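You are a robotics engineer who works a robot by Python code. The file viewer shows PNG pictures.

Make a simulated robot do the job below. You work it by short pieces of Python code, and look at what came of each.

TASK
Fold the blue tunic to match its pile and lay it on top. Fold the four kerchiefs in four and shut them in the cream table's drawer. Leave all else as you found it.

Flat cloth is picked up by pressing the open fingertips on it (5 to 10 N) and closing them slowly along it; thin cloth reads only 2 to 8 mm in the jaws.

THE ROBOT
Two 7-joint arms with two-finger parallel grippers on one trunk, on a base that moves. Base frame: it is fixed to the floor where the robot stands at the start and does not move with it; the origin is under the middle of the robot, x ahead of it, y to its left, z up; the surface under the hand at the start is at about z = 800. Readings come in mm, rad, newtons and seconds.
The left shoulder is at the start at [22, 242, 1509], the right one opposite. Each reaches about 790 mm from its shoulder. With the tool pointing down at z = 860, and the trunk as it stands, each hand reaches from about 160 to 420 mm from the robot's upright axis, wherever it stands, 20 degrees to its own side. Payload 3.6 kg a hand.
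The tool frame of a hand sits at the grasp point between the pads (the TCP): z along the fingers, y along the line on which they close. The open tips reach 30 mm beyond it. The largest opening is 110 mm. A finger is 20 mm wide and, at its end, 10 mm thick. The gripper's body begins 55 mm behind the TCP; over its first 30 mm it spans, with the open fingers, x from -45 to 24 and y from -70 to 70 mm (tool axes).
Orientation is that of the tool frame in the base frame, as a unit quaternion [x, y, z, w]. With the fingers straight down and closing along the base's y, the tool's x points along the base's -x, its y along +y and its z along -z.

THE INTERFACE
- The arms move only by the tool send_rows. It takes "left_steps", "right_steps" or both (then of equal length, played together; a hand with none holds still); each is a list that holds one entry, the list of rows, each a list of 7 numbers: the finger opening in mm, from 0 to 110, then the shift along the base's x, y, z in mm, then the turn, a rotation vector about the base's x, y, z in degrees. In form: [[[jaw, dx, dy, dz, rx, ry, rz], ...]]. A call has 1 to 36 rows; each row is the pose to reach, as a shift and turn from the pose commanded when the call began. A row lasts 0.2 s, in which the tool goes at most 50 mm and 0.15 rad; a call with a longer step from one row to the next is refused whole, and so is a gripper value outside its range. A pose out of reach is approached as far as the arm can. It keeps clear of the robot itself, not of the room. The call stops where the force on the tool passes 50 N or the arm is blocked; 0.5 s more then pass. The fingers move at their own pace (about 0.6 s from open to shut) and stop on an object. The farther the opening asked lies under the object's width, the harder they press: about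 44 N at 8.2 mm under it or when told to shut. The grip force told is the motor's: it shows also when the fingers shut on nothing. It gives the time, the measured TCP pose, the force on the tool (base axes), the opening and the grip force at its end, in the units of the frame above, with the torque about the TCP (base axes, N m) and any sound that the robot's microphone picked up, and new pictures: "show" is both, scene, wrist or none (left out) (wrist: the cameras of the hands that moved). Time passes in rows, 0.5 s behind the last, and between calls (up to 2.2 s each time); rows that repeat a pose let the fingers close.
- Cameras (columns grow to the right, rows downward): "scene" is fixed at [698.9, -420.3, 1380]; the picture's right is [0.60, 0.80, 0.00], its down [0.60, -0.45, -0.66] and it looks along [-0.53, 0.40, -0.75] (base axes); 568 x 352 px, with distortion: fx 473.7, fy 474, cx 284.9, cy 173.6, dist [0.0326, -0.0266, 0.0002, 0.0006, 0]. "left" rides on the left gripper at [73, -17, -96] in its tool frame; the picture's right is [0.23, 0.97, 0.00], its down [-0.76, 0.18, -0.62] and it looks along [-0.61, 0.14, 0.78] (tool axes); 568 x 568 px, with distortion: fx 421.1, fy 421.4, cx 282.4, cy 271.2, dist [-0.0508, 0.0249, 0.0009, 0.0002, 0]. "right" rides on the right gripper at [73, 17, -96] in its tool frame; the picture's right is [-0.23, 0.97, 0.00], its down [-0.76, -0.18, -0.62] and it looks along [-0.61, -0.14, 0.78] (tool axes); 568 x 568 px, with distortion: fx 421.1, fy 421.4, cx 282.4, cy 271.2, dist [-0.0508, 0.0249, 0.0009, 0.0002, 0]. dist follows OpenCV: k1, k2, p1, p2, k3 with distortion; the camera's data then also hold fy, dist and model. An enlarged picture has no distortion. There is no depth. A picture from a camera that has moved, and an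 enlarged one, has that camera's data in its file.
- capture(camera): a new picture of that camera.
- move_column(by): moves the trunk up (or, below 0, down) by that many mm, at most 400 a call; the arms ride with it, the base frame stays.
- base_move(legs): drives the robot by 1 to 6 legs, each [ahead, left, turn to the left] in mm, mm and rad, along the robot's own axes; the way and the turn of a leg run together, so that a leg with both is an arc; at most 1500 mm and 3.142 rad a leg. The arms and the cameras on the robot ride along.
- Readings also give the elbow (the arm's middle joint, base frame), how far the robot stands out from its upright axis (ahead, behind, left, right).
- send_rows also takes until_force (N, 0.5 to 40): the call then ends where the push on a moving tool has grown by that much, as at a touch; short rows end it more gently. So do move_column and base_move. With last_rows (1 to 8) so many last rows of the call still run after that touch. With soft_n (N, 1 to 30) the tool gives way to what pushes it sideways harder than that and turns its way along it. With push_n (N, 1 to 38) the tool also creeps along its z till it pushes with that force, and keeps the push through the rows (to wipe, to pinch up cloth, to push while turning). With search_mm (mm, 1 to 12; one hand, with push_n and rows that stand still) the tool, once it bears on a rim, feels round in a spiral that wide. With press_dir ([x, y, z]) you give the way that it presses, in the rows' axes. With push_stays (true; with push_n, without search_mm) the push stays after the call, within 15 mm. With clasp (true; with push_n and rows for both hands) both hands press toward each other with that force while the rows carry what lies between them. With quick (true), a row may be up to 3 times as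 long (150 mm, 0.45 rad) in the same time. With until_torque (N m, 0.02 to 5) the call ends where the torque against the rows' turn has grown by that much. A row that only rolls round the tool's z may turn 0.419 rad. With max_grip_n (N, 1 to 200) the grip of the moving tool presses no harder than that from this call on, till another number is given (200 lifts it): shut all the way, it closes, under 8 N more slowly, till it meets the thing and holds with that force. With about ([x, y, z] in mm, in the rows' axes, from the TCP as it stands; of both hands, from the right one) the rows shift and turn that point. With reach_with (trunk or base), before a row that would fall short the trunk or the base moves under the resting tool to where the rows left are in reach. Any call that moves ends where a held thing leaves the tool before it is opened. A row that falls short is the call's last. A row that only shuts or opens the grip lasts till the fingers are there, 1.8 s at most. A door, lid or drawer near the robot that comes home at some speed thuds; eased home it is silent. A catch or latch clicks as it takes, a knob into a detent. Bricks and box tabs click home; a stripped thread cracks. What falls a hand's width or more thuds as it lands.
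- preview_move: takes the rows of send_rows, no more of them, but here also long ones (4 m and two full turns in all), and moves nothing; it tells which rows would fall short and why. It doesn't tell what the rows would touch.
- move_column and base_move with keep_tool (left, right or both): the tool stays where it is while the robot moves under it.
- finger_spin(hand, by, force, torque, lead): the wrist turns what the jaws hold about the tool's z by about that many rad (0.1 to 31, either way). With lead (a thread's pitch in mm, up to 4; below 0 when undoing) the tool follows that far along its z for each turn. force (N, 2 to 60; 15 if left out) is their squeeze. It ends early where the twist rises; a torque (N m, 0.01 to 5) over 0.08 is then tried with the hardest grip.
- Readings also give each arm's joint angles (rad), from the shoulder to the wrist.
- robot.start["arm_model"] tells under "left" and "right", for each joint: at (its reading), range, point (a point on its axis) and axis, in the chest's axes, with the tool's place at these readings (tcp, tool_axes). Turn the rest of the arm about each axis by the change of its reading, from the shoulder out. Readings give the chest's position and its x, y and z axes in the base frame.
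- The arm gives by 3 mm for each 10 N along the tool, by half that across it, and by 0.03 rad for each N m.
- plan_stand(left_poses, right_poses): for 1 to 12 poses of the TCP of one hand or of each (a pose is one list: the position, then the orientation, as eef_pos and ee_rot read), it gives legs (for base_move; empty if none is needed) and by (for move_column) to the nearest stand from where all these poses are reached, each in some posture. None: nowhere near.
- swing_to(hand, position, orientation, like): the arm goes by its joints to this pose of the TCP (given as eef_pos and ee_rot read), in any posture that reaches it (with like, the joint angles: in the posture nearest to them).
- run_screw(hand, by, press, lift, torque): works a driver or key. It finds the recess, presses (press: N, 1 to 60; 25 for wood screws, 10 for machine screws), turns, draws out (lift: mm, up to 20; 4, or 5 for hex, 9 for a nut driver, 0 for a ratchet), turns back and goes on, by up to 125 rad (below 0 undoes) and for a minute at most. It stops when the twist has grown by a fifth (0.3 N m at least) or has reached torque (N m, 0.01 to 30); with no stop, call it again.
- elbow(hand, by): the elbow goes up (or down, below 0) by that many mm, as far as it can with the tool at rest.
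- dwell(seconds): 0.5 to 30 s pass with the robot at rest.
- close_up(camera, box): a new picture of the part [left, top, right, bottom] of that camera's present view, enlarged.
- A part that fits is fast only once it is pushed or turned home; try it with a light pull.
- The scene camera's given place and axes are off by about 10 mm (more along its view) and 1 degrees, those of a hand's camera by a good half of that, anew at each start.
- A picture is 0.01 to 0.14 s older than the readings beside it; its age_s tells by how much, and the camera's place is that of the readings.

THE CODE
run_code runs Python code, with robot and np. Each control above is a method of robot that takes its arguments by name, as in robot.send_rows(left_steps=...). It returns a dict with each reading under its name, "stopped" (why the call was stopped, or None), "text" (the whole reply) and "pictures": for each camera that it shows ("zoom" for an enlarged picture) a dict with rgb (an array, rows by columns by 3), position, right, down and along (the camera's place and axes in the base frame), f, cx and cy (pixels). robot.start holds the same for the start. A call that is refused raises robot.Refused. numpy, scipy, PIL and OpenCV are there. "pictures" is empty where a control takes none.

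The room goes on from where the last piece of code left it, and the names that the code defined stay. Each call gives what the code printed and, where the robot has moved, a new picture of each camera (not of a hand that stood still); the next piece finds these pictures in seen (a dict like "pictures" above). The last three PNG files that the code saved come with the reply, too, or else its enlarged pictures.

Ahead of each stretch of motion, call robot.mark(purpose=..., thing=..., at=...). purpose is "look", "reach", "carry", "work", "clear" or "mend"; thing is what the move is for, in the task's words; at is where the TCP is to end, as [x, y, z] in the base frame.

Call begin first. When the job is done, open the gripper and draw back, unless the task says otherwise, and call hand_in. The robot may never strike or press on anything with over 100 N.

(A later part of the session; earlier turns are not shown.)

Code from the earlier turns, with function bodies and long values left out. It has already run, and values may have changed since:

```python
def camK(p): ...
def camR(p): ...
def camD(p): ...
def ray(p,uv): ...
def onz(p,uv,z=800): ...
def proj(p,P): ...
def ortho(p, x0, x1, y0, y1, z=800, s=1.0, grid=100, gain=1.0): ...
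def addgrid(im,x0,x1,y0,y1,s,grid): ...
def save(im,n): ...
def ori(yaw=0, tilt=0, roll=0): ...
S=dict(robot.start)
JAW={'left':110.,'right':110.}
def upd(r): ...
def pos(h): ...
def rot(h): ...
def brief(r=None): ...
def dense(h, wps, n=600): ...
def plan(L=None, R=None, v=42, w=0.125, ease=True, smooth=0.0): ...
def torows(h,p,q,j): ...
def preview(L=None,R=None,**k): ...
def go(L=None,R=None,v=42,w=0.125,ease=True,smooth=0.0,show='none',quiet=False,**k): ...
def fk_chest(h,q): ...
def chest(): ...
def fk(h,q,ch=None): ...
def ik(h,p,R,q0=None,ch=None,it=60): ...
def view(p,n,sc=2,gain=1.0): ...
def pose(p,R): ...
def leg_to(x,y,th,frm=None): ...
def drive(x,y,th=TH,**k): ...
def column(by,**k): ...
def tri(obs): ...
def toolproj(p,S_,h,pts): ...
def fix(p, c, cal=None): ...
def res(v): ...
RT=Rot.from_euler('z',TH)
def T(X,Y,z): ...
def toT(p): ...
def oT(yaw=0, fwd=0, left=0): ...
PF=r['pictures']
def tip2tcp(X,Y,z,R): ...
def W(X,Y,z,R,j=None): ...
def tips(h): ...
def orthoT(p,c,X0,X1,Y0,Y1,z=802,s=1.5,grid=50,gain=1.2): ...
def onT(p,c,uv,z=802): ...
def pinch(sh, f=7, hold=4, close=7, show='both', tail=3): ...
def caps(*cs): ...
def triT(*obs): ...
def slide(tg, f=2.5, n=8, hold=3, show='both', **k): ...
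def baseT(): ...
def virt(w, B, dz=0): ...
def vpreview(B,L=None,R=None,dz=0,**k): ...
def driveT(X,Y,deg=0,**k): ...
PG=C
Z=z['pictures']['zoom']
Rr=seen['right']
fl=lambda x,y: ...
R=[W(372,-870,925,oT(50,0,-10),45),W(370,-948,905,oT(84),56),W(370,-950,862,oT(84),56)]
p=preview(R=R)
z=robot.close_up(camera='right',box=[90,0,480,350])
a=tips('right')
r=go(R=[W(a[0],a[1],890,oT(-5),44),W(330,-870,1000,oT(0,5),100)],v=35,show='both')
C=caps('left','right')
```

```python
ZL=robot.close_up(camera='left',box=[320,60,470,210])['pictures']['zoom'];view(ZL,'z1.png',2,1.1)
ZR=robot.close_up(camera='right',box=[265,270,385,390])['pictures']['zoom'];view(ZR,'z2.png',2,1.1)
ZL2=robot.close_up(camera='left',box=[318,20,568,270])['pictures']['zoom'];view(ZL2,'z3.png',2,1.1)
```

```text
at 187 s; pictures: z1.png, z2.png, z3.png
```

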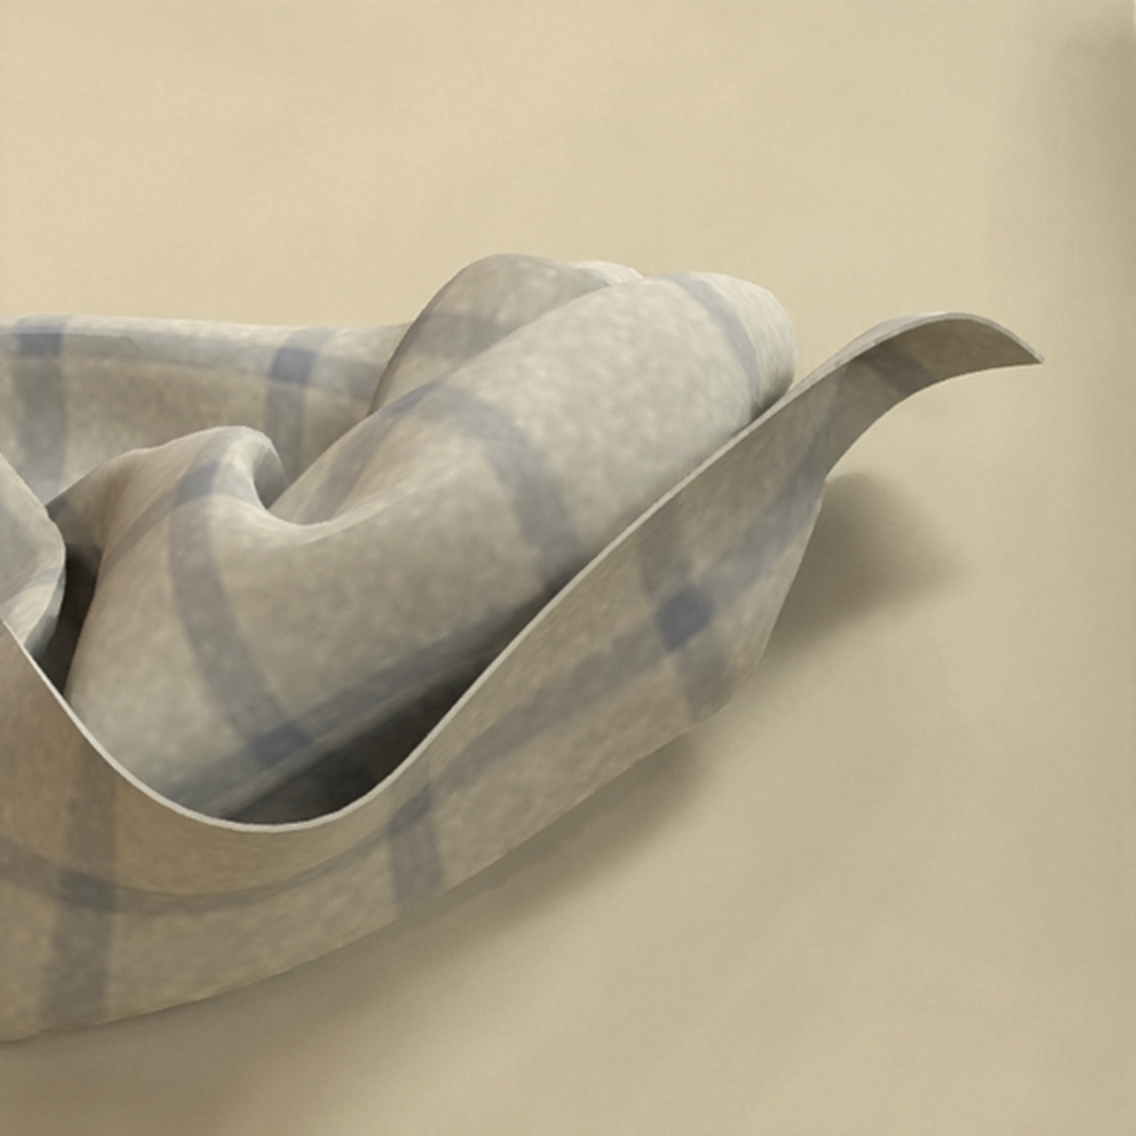

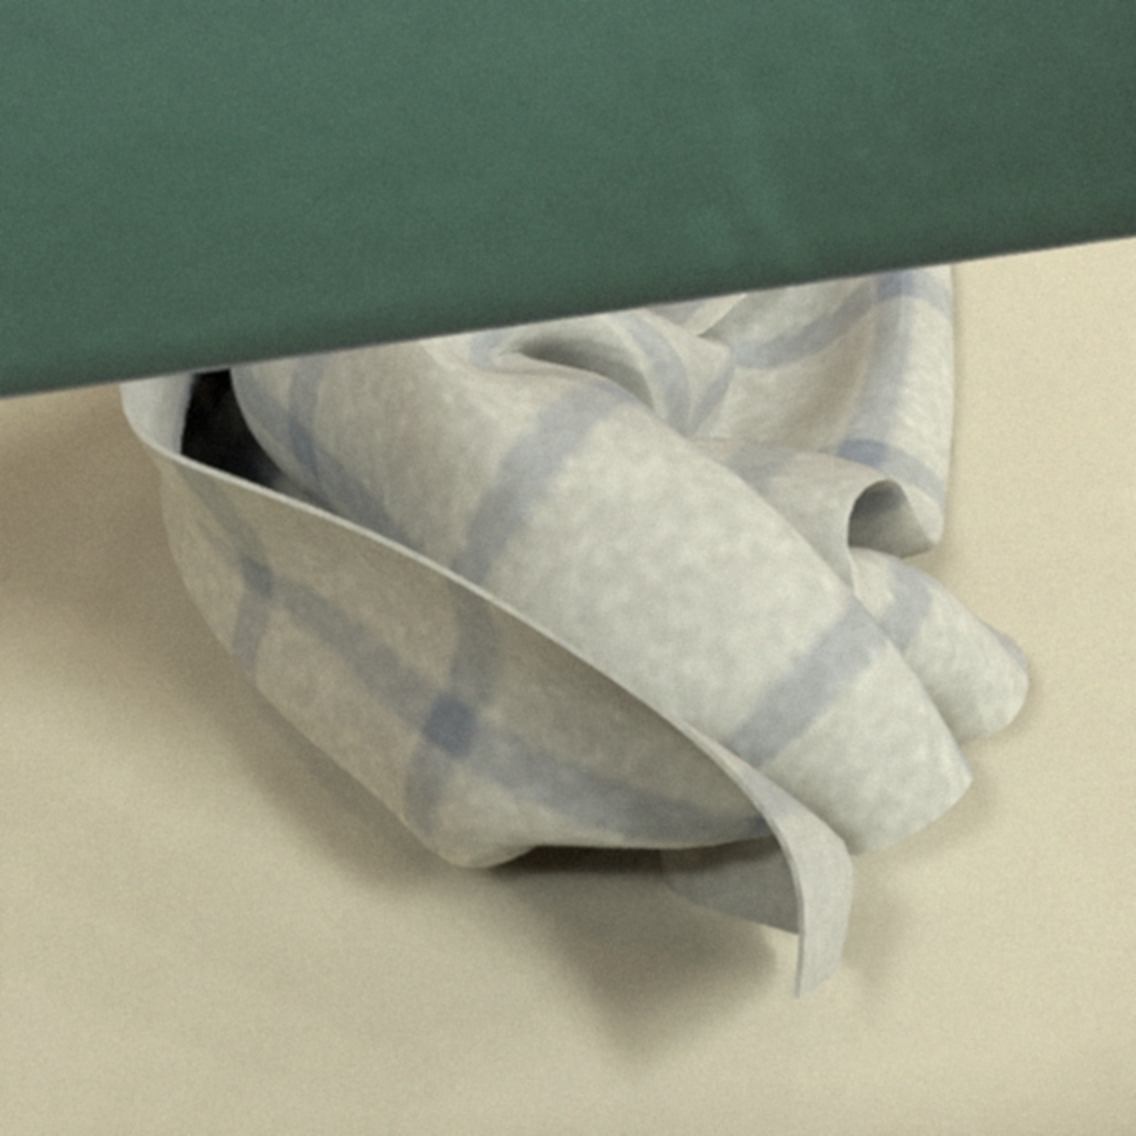

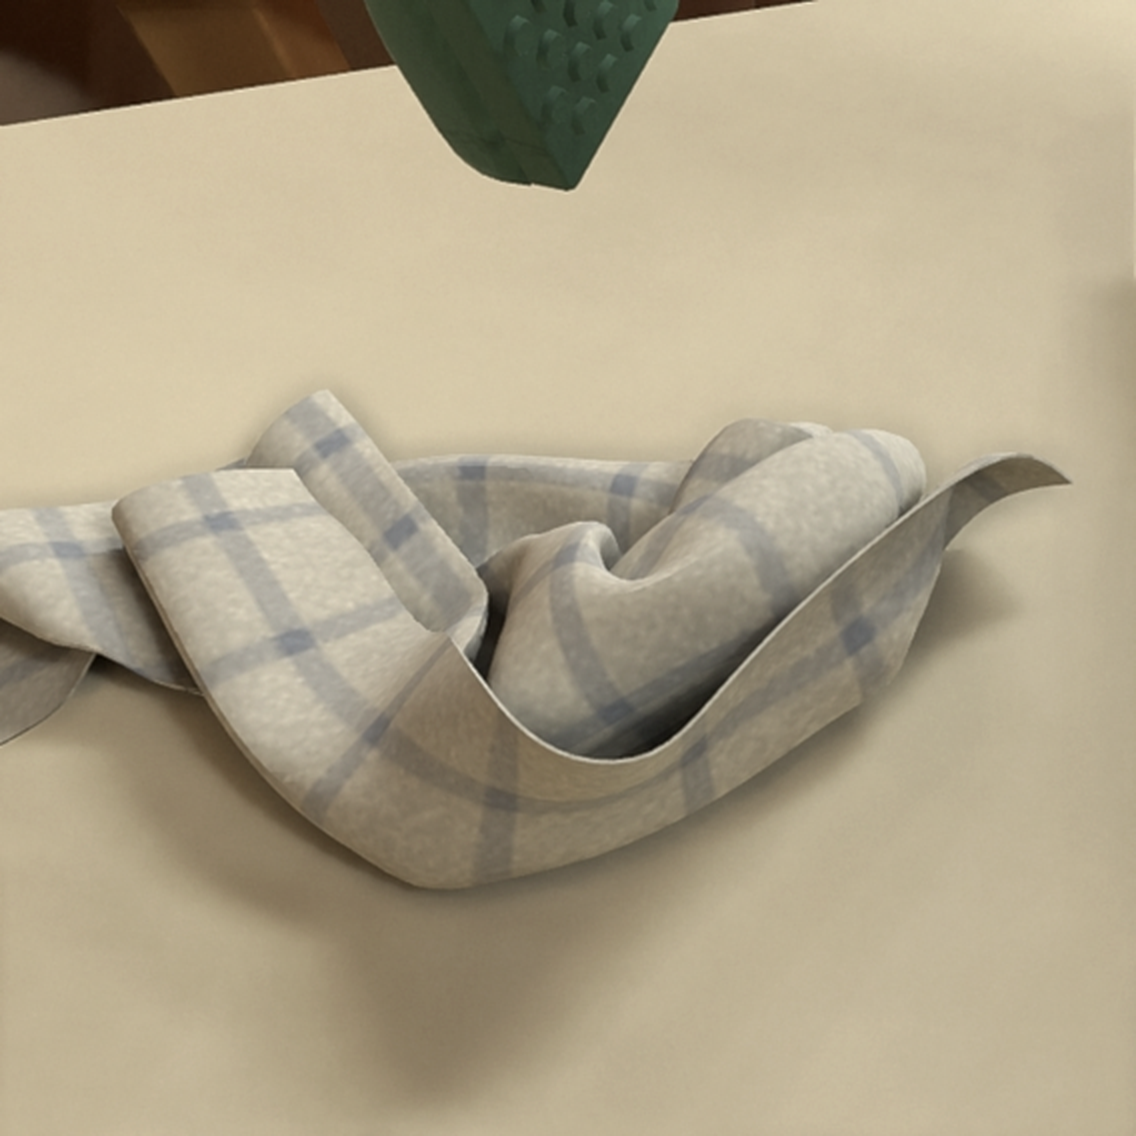

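```python
for n,a,b in[('tip',(1042,360),(798,996)),('cross',(683,615),(449,727)),('cross2',(412,812),(257,578)),('edge at stripe',(645,518),(470,583))]:
    print(n,triT((ZL,'left',fl(*a)),(ZR,'right',fl(*b))))
print('tip2',triT((PG['right'],'right',(500,168)),(ZR,'right',fl(798,996))),triT((PG['right'],'right',(500,168)),(PG['left'],'left',(271,319))))
print('table edge from left',onT(C['left'],'left',[[97,314],[567,243]],800),'right',onT(C['right'],'right',[[0,141],[175,378]],800))
```

```text
tip (array([ 542.3, -893.4,  818.3]), [8.3, 10.7])
cross (array([ 589.8, -864. ,  822.3]), [6.2, 7.1])
cross2 (array([ 622.5, -845.9,  821.4]), [6.0, 6.3])
edge at stripe (array([ 591. , -868.1,  840.3]), [8.9, 10.1])
tip2 (array([ 543.3, -893.3,  821.9]), [2.6, 11.8]) (array([ 542.5, -890.6,  818.8]), [4.3, 3.2])
table edge from left [[  180.1 -1077.1   800. ]
 [  826.8 -1087.3   800. ]] right [[  346.6 -1098.2   800. ]
 [  695.  -1095.7   800. ]]
at 187 s; pictures: none, as the robot has not moved
```

```python
robot.mark(purpose='reach',thing='the white kerchief (its free corner)',at=list(T(550,-897,838)))
R=[W(440,-885,960,oT(0,10),60),W(548,-896,872,oT(0,12),26)]
L=[W(450,-600,1060,oT(-70,0,-4),90),W(380,-450,1020,oT(-20,5),70)]
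p=preview(L=L,R=R)
if 'every row' in p['text']:
    r=go(L=L,R=R,v=40,smooth=1,show='both')
    ZR2=robot.close_up(camera='right',box=[170,30,390,250])['pictures']['zoom'];view(ZR2,'z2.png',2,1.1)
    save(orthoT(ZR2,'right',510,630,-950,-840,z=820,s=8,grid=10,gain=1.1),'or.png')
```

```text
15 rows: every row is in reach
t 190.2 stopped: None
  left [402.7, -426.5, 1049.8] zxy [-16.5   1.6  -4.7] open 69.6 F [0.6, -0.1, 0.0] q [1.663, 0.902, -1.424, 2.171, 2.222, -2.047, 1.74]
  right [593.7, -861.6, 900.7] zxy [  3.6  -0.  -11.8] open 25.2 F [-0.3, -0.2, -0.5] q [1.3, 0.442, -1.22, 1.07, 1.574, -1.621, 0.922]
  base [-20.5, -601.6, -0.083] chest [22.7, -602.3, 1211.7] col [-325.0, 438.0]
  | left joints allow a turn about the tool's z of: [5.236, -1.396]
  | right joints allow a turn about the tool's z of: [2.094, -3.84]
at 190 s; pictures: scene, right, left, z2.png, or.png
```

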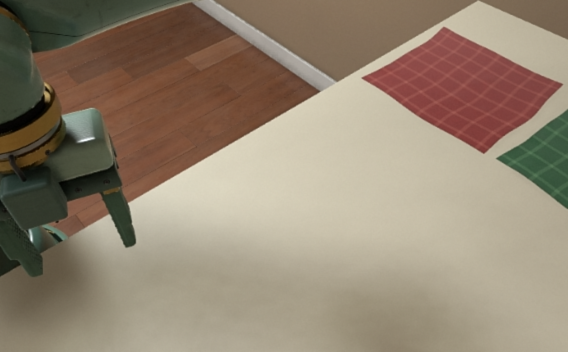

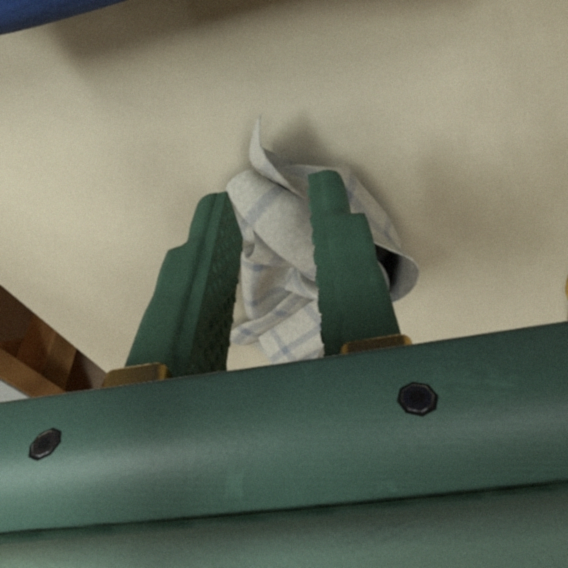

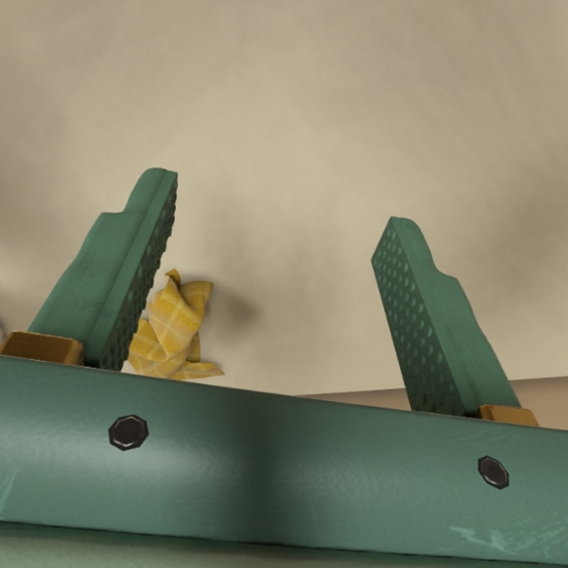

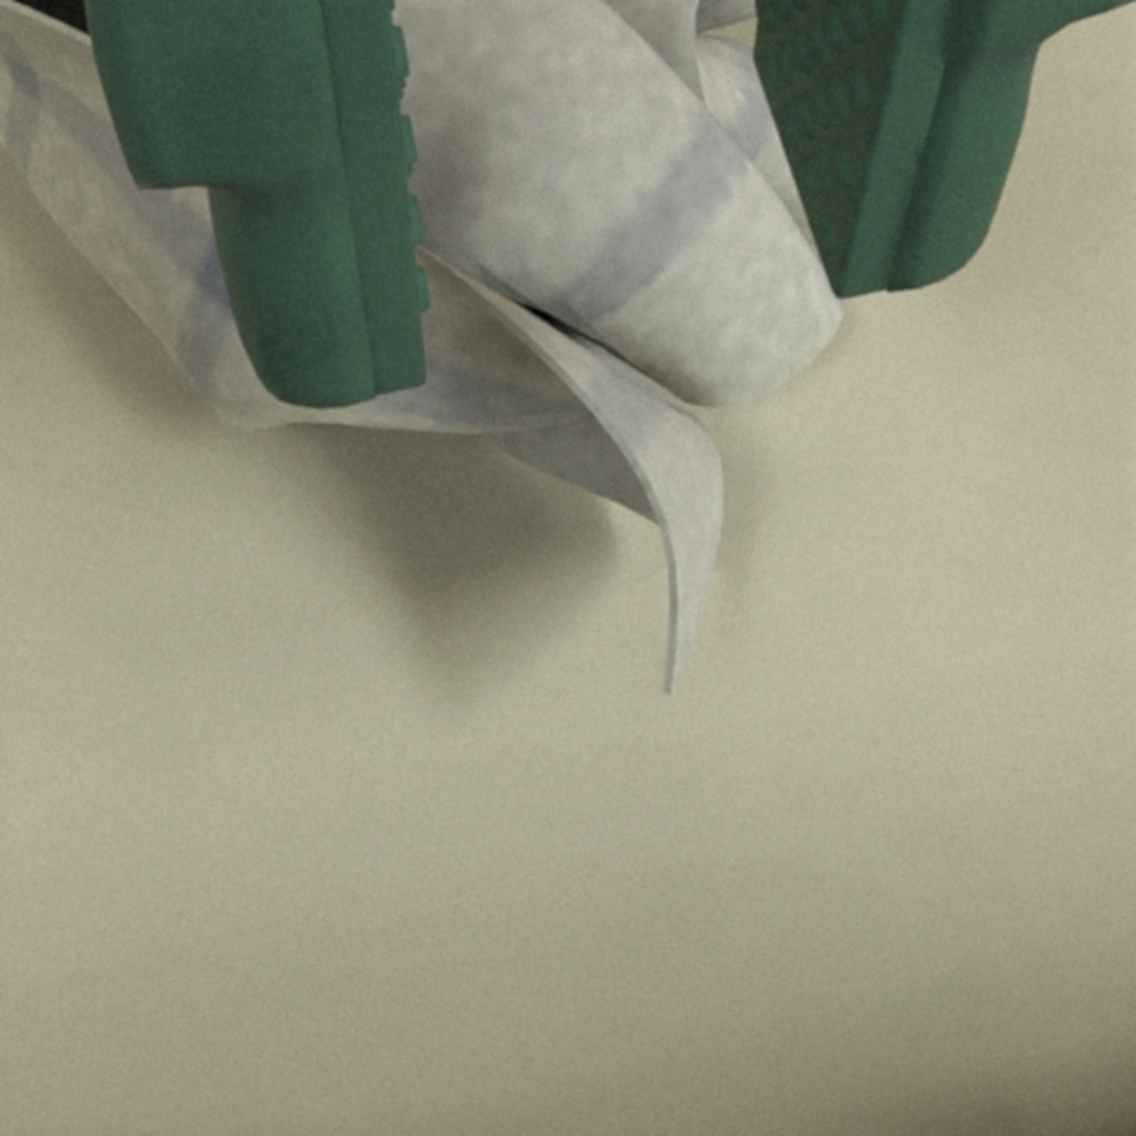

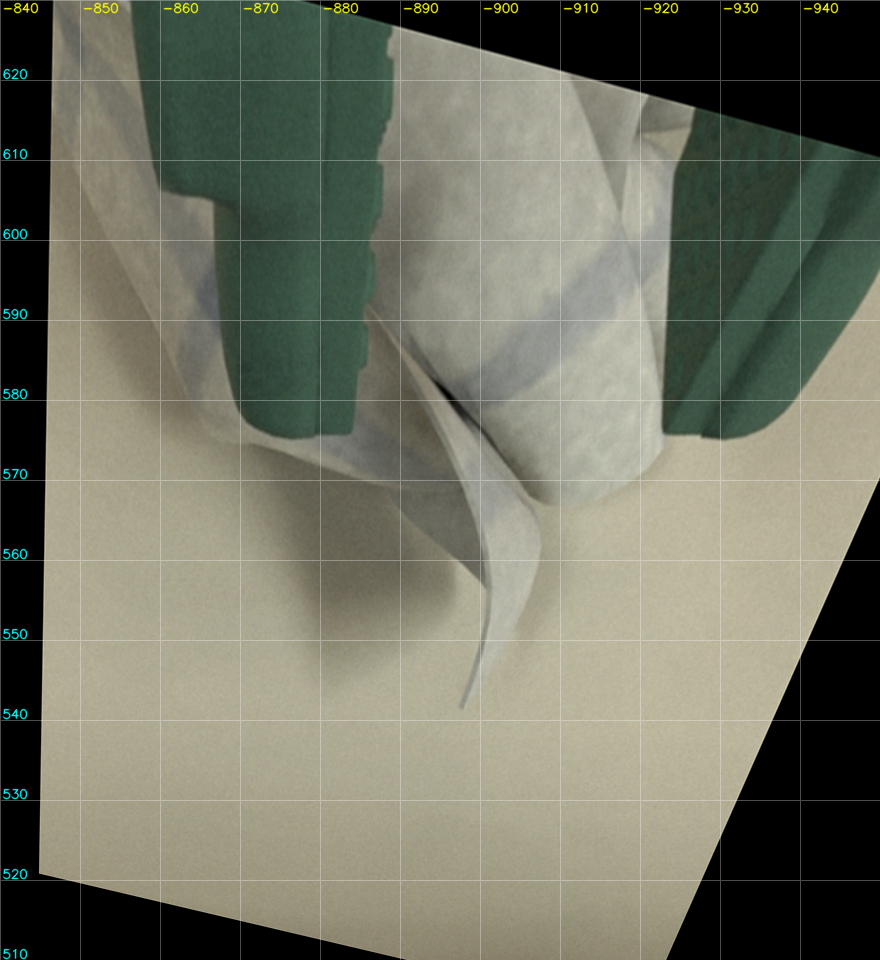

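```python
def shut(hs,n=4,j=0,show='none'):
    a={h+'_steps':[[[float(JAW[h]+(j-JAW[h])*k/n),0,0,0,0,0,0] for k in range(1,n+1)]] for h in hs}
    if show!='none':a['show']=show
    r=upd(robot.send_rows(**a))
    for h in hs: JAW[h]=float(j)
    print('open',[S[h+'_opening'] for h in hs],'grip',[S[h+'_grasp_force'] for h in hs],r['stopped']);return r
r=go(R=[W(551,-901,830,oT(-5,12),24),W(552,-901,808,oT(-5,12),24)],v=20,quiet=True)
r=shut(['right'],3,show='wrist');view(r['pictures']['right'],'r0.png',2)
robot.mark(purpose='carry',thing='the white kerchief (to the free table top)',at=list(T(520,-800,1240)))
r=go(R=[W(556,-898,850,oT(-5,14)),W(570,-885,930,oT(-5,20))],v=25,show='both');print(S['right_grasp_force'])
```

```text
open [1.7] grip [21.9] None
t 203.9 stopped: None
  left [402.9, -426.7, 1049.8] zxy [-16.5   1.6  -4.7] open 69.6 F [0.4, 0.0, -0.1] q [1.663, 0.902, -1.424, 2.171, 2.222, -2.047, 1.74]
  right [611.4, -851.0, 958.2] zxy [ -1.5   1.7 -19.8] open 1.7 F [-0.3, -0.3, -0.7] q [1.346, 0.473, -1.168, 1.197, 1.511, -1.628, 1.089]
  base [-20.5, -601.6, -0.083] chest [22.8, -602.5, 1211.7] col [-325.0, 438.0]
  | right joints allow a turn about the tool's z of: [1.92, -4.014]
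21.5
at 204 s; pictures: scene, right, r0.png
```

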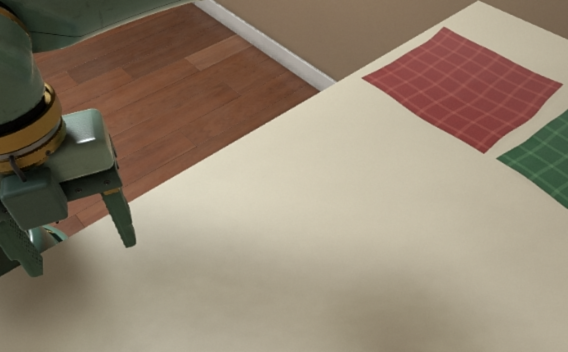

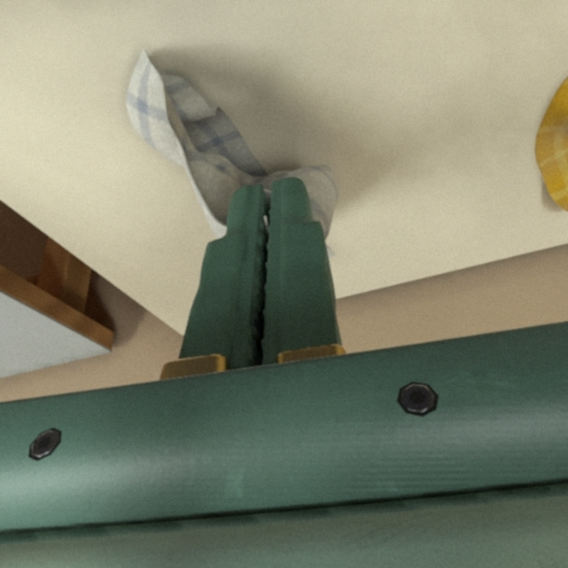

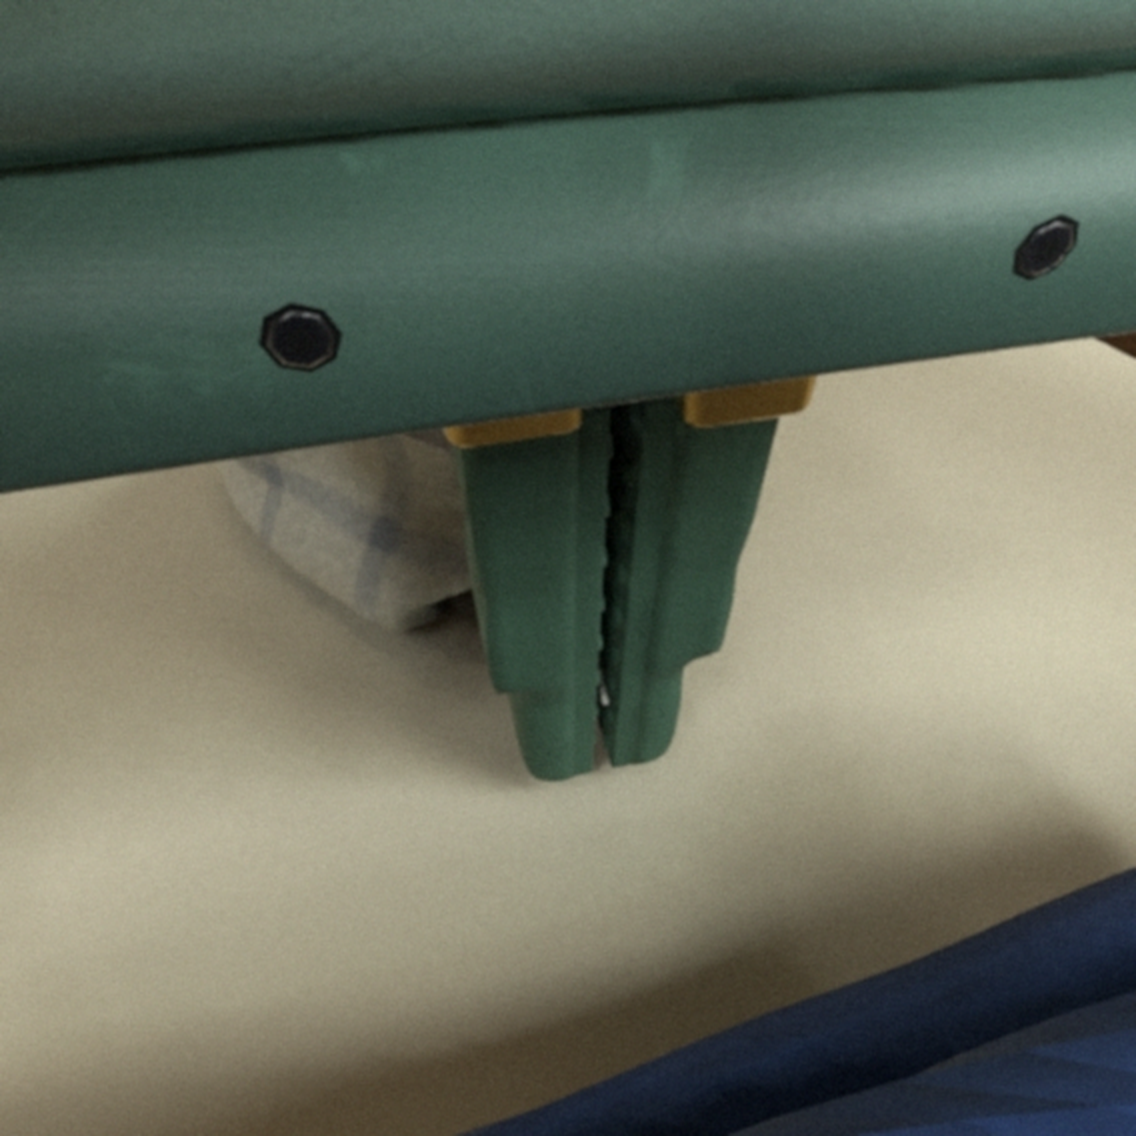

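```python
R=[W(585,-865,1100,oT(-5,32)),W(560,-820,1250,oT(0,45)),W(430,-720,1260,oT(10,45))]
L=[W(370,-440,1020,oT(-25,5),80),W(360,-430,1030,oT(-40,10),100),W(350,-420,1040,oT(-60,0,-35),110)]
p=preview(L=L,R=R)
if 'every row' in p['text']:
    r=go(L=L,R=R,v=35,smooth=1.5,show='both')
    C=caps('left','scene');view(C['left'],'l.png',2,1.1)
```

```text
15 rows: every row is in reach
t 208.4 stopped: None
  left [374.2, -381.4, 1065.3] zxy [-61.1 -16.5 -31.4] open 109.9 F [0.4, 0.0, 0.1] q [1.225, 1.389, -1.018, 2.225, 2.323, -1.412, 0.264]
  right [450.8, -694.7, 1280.4] zxy [ 10.6  -6.9 -44.5] open 1.7 F [-0.4, -0.8, 0.2] q [2.056, 0.442, -1.264, 1.95, 2.0, -2.121, 1.871]
  base [-20.5, -601.6, -0.083] chest [22.8, -603.0, 1212.4] col [-325.0, 438.0]
  | left joints allow a turn about the tool's z of: [4.189, -2.793]
  | right joints allow a turn about the tool's z of: [1.222, -5.236]
at 208 s; pictures: scene, right, left, l.png
```

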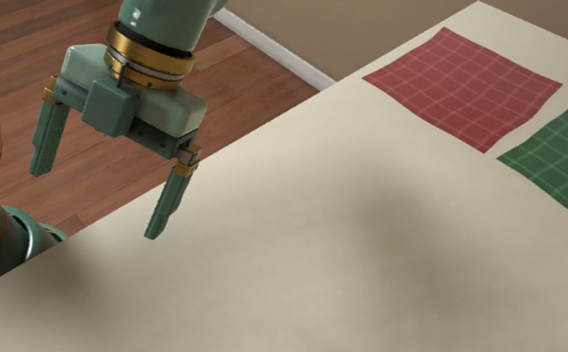

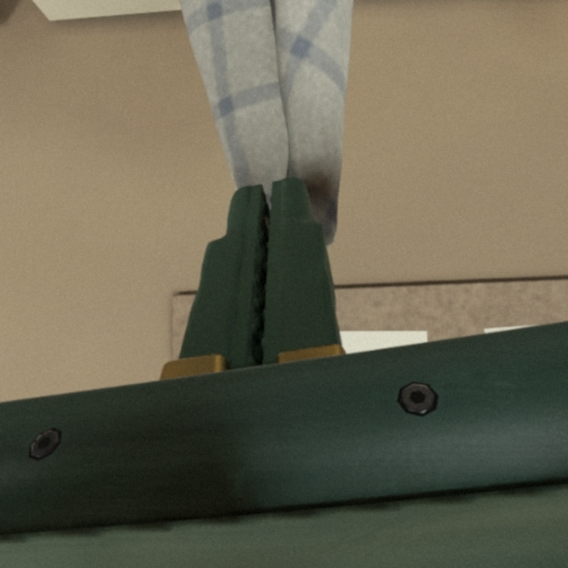

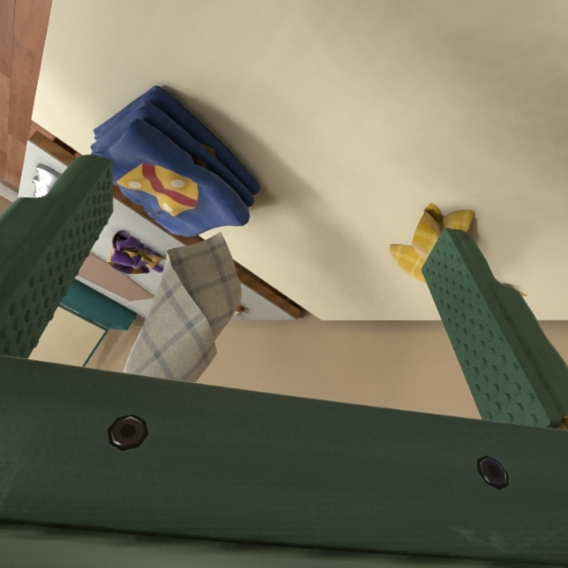

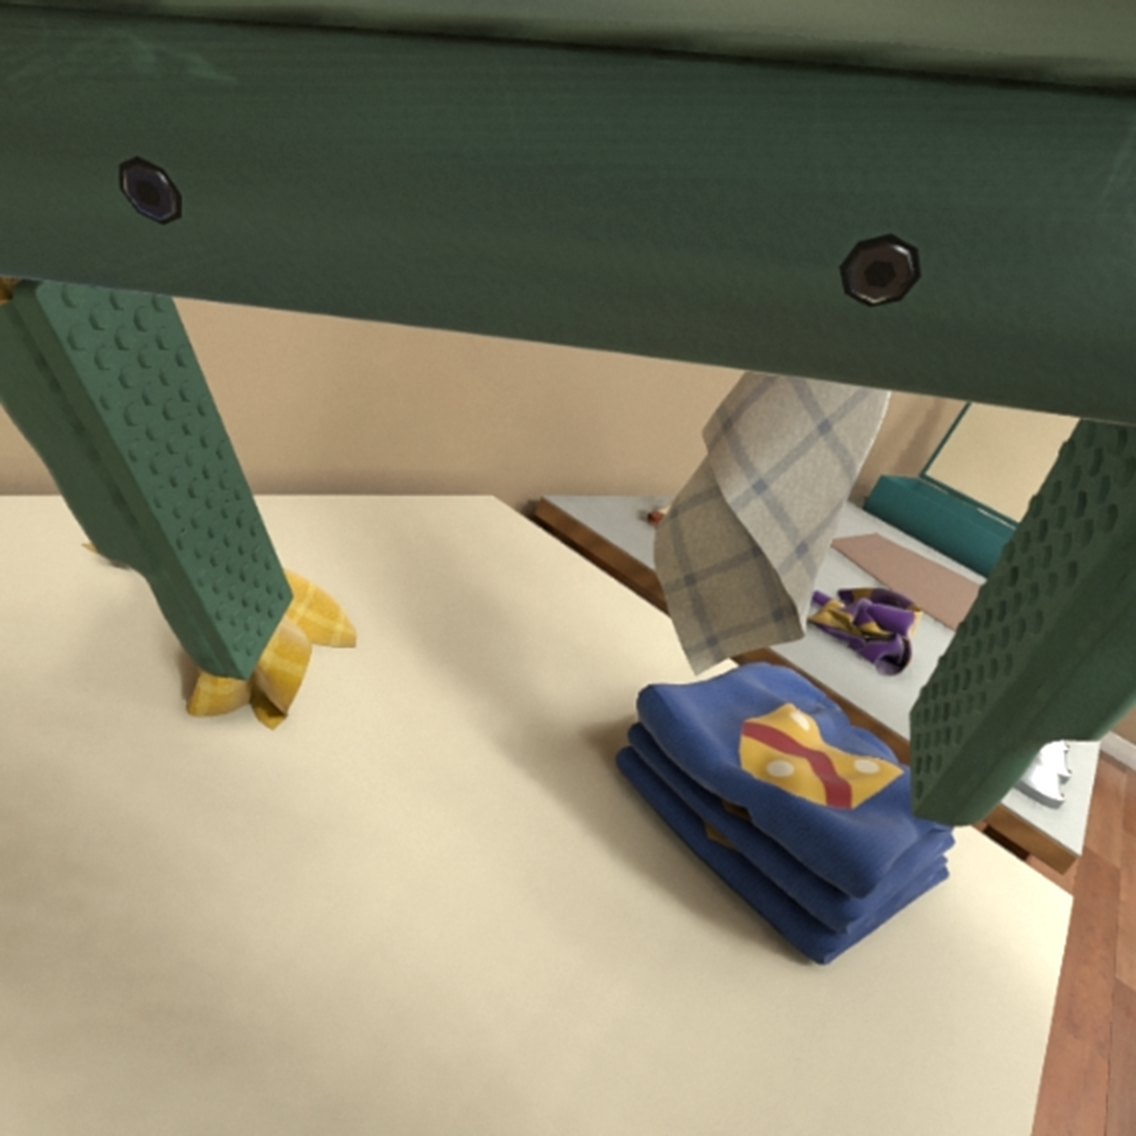

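```python
robot.mark(purpose='reach',thing="the cream table's drawer (its handle)",at=list(T(100,-680,730)))
r=driveT(-400,-740,0);print(baseT(),tips('left'),tips('right'))
L=[W(-30,-640,900,oT(-10,35),70)];R=[W(-10,-1020,1200,oT(0,35))]
p=preview(L=L,R=R)
if 'every row' in p['text']:
    r=go(L=L,R=R,v=35,show='both');view(r['pictures']['left'],'l.png',2,1.3)
```

```text
t 210.8 stopped: None
  left [1.1, -488.8, 1065.4] zxy [-52.8 -16.3 -31.2] open 109.9 F [0.0, 0.0, 0.3] q [1.223, 1.391, -1.018, 2.229, 2.32, -1.41, 0.265]
  right [121.3, -787.9, 1282.0] zxy [ 18.6  -6.9 -44.6] open 1.7 F [-0.5, -1.1, -0.3] q [2.058, 0.442, -1.264, 1.948, 2.002, -2.121, 1.869]
  base [-359.7, -763.2, 0.059] chest [-315.3, -757.1, 1212.3] col [-326.0, 437.0]
[-404.3  -740.5    -0.02] [ -25.2 -504.9 1040.8] [  95.4 -790.7 1260.8]
9 rows: left hand would fall short: row 5, 6, 7, 8, 9 (row 5: joint 4 at its end (1 is at the shoulder); short by 26.0 mm and 0.122 rad; another posture of the arm reaches the last pose; with reach_with the robot looks for a place from which the rows are in reach)
at 211 s; pictures: scene, right, left
```

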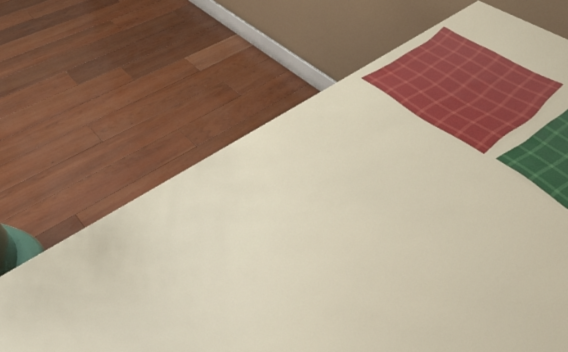

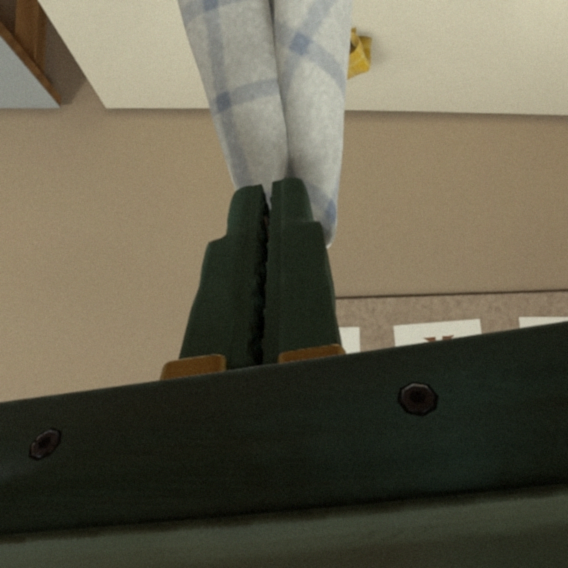

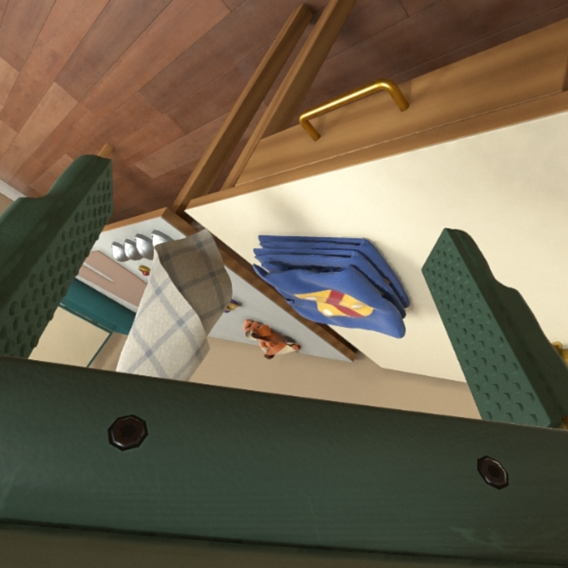

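```python
PH=dict(seen)
def onX(p,c,uv,X):
    q=fix(p,c);d=RT.inv().apply(ray(q,uv));o=RT.inv().apply(q['position']);return (o+d*((X-o[0])/d[:,0])[:,None]).round(1)
z=robot.close_up(camera='left',box=[220,0,440,220]);ZH=z['pictures']['zoom'];view(ZH,'z1.png',2,1.3)
print('edge',onT(PH['left'],'left',[[186,209],[567,113]],800))
for X in(160,170,180):
    print(X,onX(PH['left'],'left',[[404,105],[317,137],[557,92],[567,20],[236,186],[261,141]],X).tolist())
print(triT((PH['left'],'left',(404,105)),(PF['left'],'left',(11,289))))
```

```text
edge [[  145.8 -1061.6   800. ]
 [  158.   -485.7   800. ]]
160 [[160.0, -659.5, 707.7], [160.0, -799.0, 708.0], [160.0, -496.3, 767.9], [160.0, -498.7, 666.8], [160.0, -955.6, 760.7], [160.0, -956.1, 658.3]]
170 [[170.0, -669.8, 691.8], [170.0, -814.8, 692.1], [170.0, -500.2, 754.4], [170.0, -502.7, 649.3], [170.0, -977.6, 746.9], [170.0, -978.2, 640.5]]
180 [[180.0, -680.1, 675.9], [180.0, -830.6, 676.2], [180.0, -504.0, 740.9], [180.0, -506.6, 631.8], [180.0, -999.7, 733.1], [180.0, -1000.2, 622.6]]
(array([ 167.5, -667.5,  693.8]), [1.1, 0.7])
at 213 s; pictures: z1.png
```

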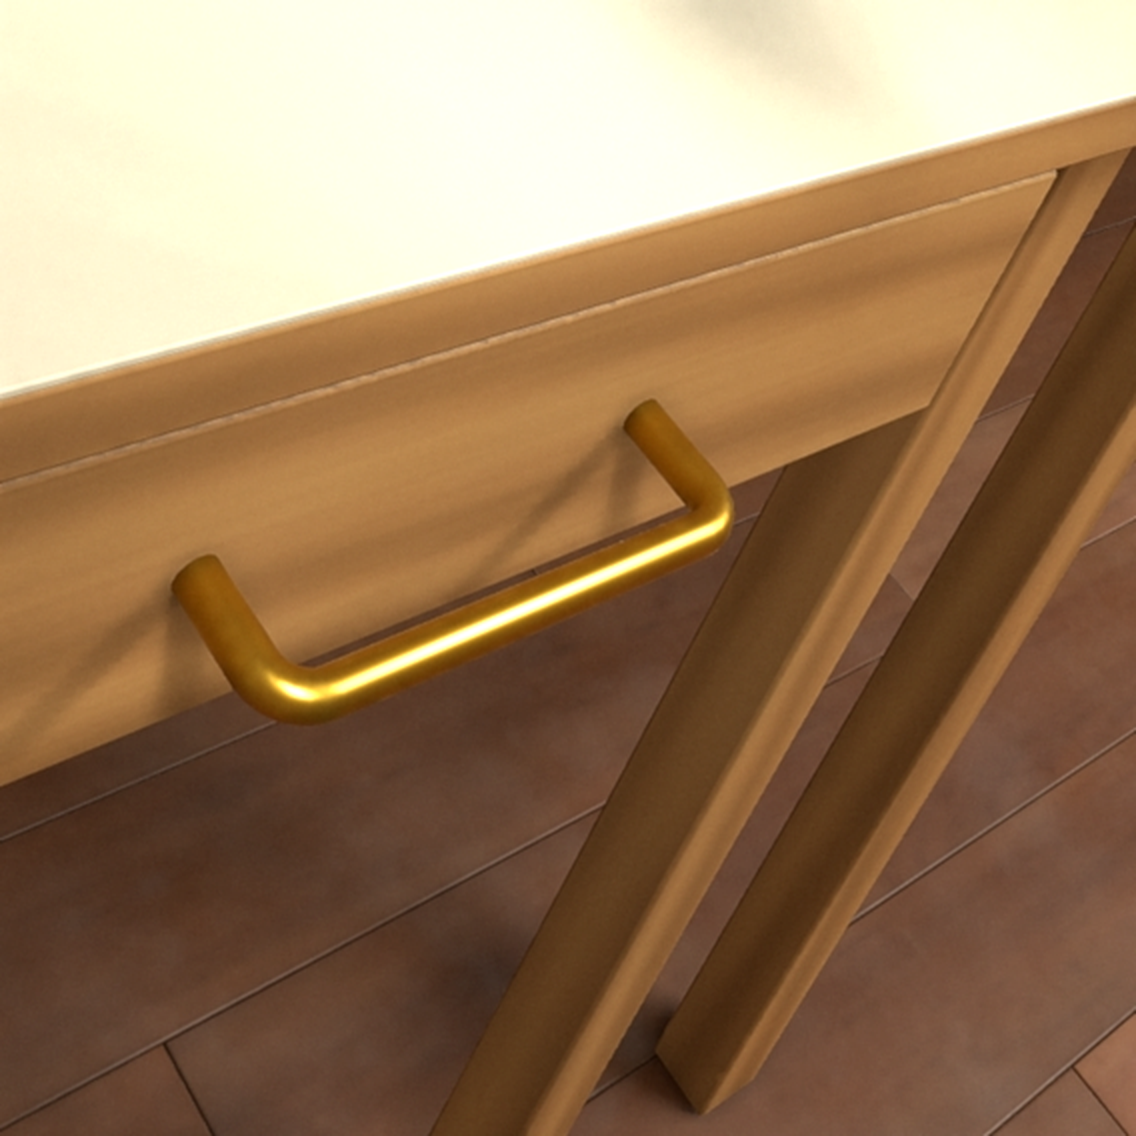

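```python
B=(-500,-930,0)
for yaw in(-90,90):
  for ln in(55,65):
    print(yaw,ln,end=' ')
    vpreview(B,L=[W(-20,-720,860,oT(yaw*.8,40),60),W(70,-725,745,oT(yaw,ln),50),W(135,-725,697,oT(yaw,ln),50),W(-125,-725,697,oT(yaw,ln),50)])
```

```text
-90 55 21 rows: every row is in reach
-90 65 22 rows: every row is in reach
90 55 30 rows: every row is in reach
90 65 30 rows: every row is in reach
at 215 s; pictures: scene
```

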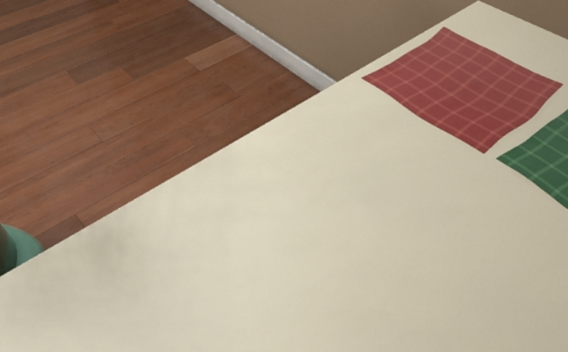

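```python
r=driveT(-500,-925,0);print(baseT(),tips('left'),tips('right'))
L=[W(-20,-720,860,oT(-72,40),70),W(62,-725,748,oT(-90,58),50)]
p=preview(L=L)
if 'every row' in p['text']:
    r=go(L=L,v=38,smooth=1,show='both');PI=r['pictures'];view(PI['left'],'l.png',2,1.3)
```

```text
t 217.0 stopped: None
  left [-82.1, -676.6, 1064.1] zxy [-52.9 -16.5 -31.2] open 109.9 F [0.3, 0.3, 0.3] q [1.223, 1.389, -1.018, 2.229, 2.32, -1.41, 0.265]
  right [38.7, -975.2, 1280.9] zxy [ 18.7  -6.9 -44.4] open 1.7 F [-0.3, -0.6, -0.7] q [2.058, 0.442, -1.264, 1.948, 2.002, -2.121, 1.869]
  base [-445.4, -946.5, 0.064] chest [-398.2, -945.0, 1212.4] col [-326.0, 437.0]
[-500.7  -918.4     0.27] [-119.5 -687.5 1039.5] [   1.7 -972.7 1259.6]
13 rows: every row is in reach
t 220.8 stopped: None
  left [79.2, -721.6, 764.7] zxy [-86.7  58.1   0. ] open 49.0 F [0.8, 0.0, 0.1] q [0.829, 0.649, -1.527, 1.571, -0.058, -1.096, 0.471]
  right [38.4, -976.4, 1281.2] zxy [ 18.7  -6.8 -44.5] open 1.7 F [-0.3, -0.4, -0.9] q [2.058, 0.442, -1.264, 1.948, 2.002, -2.121, 1.869]
  base [-445.4, -946.6, 0.064] chest [-398.4, -946.5, 1212.7] col [-326.0, 437.0]
  | left joints allow a turn about the tool's z of: [4.189, -4.189]
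at 221 s; pictures: scene, right, left, l.png
```

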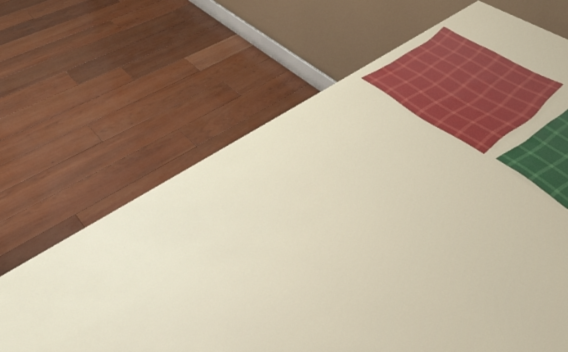

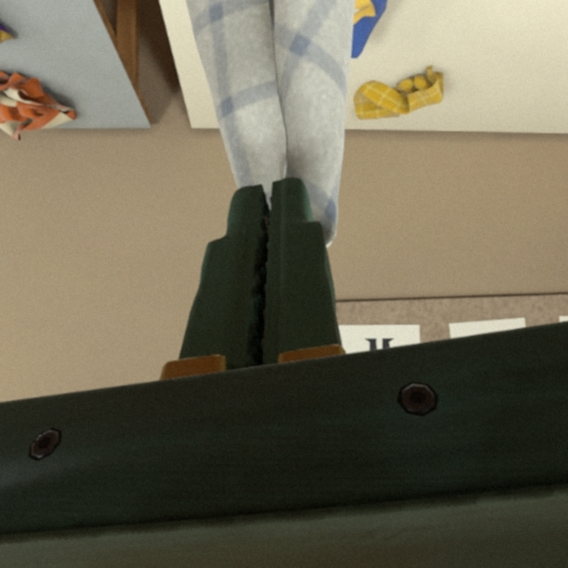

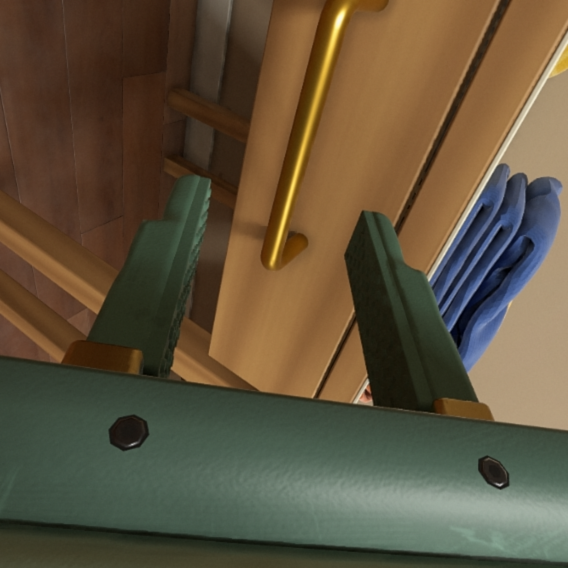

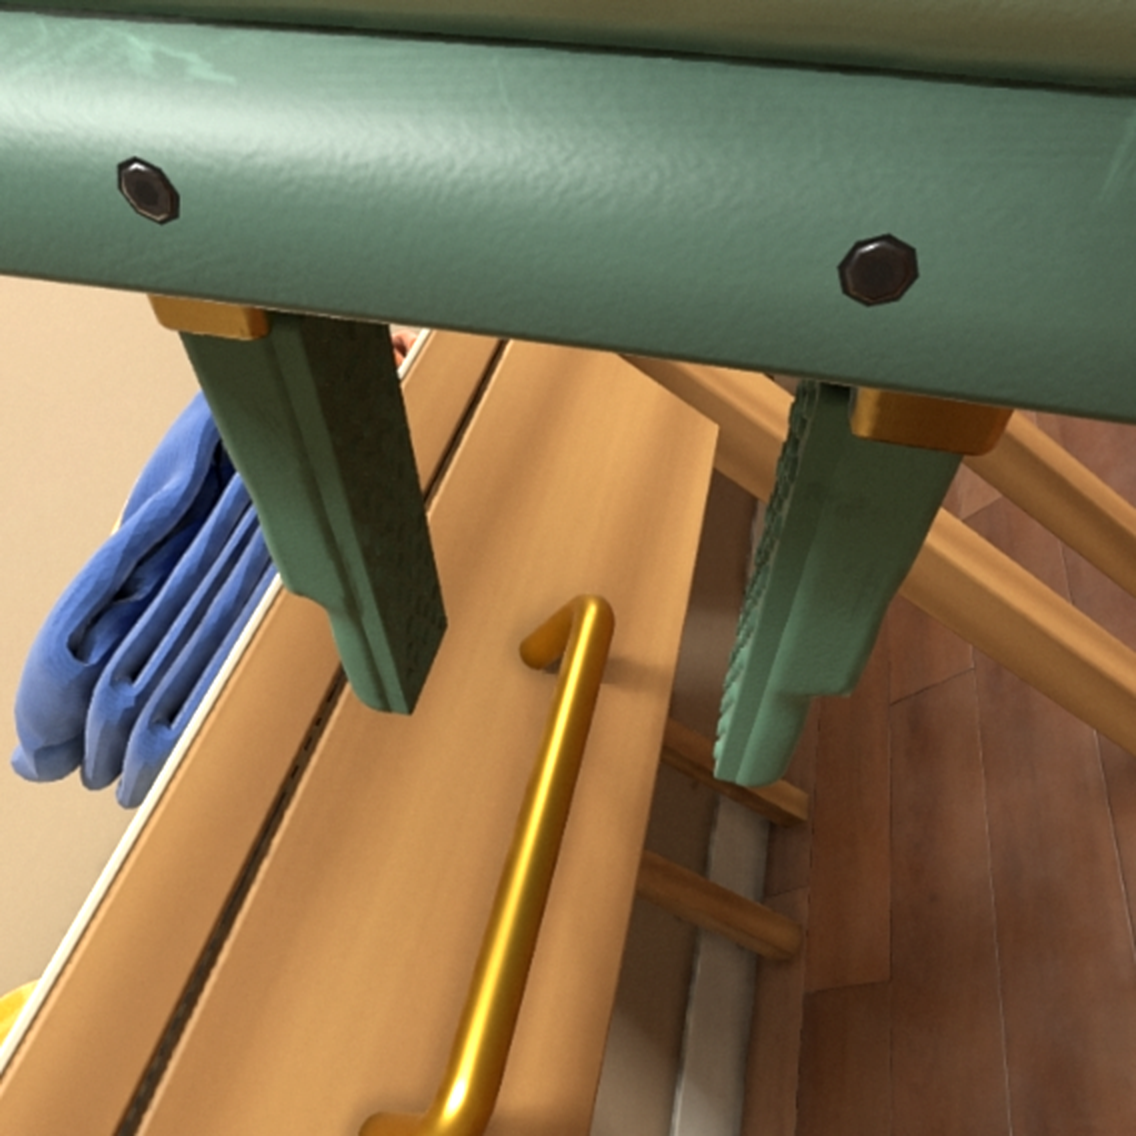

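```python
for n,a,b in[('left bend',(387,86),(343,5)),('right bend',(303,121),(271,261)),('right root',(317,137),(300,241)),('bottom right corner',(261,141),(209,355))]:
    print(n,triT((PH['left'],'left',a),(PI['left'],'left',b)))
print(onX(PI['left'],'left',[[400,228],[497,0],[500,157],[567,33]],160))
for X in(115,120,125): print(onX(PI['left'],'left',[[305,120],[288,185]],X).tolist())
```

```text
left bend (array([ 124.8, -661.2,  719.1]), [3.6, 10.5])
right bend (array([ 120.8, -787.1,  722.2]), [0.9, 2.1])
right root (array([ 150.1, -785.6,  723.9]), [1.4, 3.1])
bottom right corner (array([ 148.7, -931.6,  678.3]), [0.1, 0.2])
[[ 160.  -755.5  773.6]
 [ 160.  -648.1  769.6]
 [ 160.  -702.2  800.1]
 [ 160.  -651.6  798.7]]
[[115.0, -707.4, 723.2], [115.0, -738.8, 723.4]]
[[120.0, -709.2, 720.9], [120.0, -741.4, 721.1]]
[[125.0, -710.9, 718.7], [125.0, -744.1, 718.9]]
at 221 s; pictures: none, as the robot has not moved
```

```python
r=go(L=[W(110,-726,727,oT(-90,58),34),W(137,-726,711,oT(-90,58),34)],v=20,quiet=True)
r=shut(['left'],3,show='wrist');brief(r);view(r['pictures']['left'],'l.png',2,1.3)
if 7<S['left_opening']<16:
    robot.mark(purpose='work',thing="the cream table's drawer (pull it open)",at=list(pos('left')+RT.apply([-260,0,0])))
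    s=np.r_[3,8,16,28,np.linspace(46,238,11),250,257,260]
    rows=[[0.]+[float(x) for x in RT.apply([-d,0,0])]+[0.,0.,0.] for d in s]
    r=upd(robot.send_rows(left_steps=[rows],soft_n=6,show='both'));brief(r);print(tips('left'))
```

```text
open [11.6] grip [44.1] None
t 224.2 stopped: None
  left [155.3, -717.9, 728.3] zxy [-86.3  58.2  -0.2] open 11.6 F [2.7, 0.4, 3.1] q [0.913, 0.431, -1.562, 1.082, -0.157, -0.791, 0.485]
  right [38.3, -976.5, 1281.2] zxy [ 18.7  -6.8 -44.5] open 1.7 F [-0.3, -0.7, -0.4] q [2.058, 0.442, -1.264, 1.948, 2.002, -2.121, 1.869]
  base [-445.4, -946.6, 0.064] chest [-398.5, -946.6, 1212.5] col [-326.0, 437.0]
  | left joints allow a turn about the tool's z of: [4.189, -4.363]
t 228.2 stopped: None
  left [-100.2, -734.1, 729.4] zxy [-85.6  58.6  -0.6] open 11.6 F [10.5, -2.1, 4.7] q [0.37, 0.761, -1.466, 1.861, -0.387, -1.386, 0.67]
  right [38.9, -976.9, 1281.0] zxy [ 18.7  -6.9 -44.4] open 1.7 F [0.0, -0.7, 0.0] q [2.058, 0.442, -1.264, 1.948, 2.002, -2.121, 1.869]
  base [-445.4, -946.6, 0.064] chest [-398.1, -946.9, 1212.2] col [-326.0, 437.0]
  | left joints allow a turn about the tool's z of: [4.538, -4.189]
[-117.9 -726.7  713.8]
at 228 s; pictures: scene, left, l.png
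```

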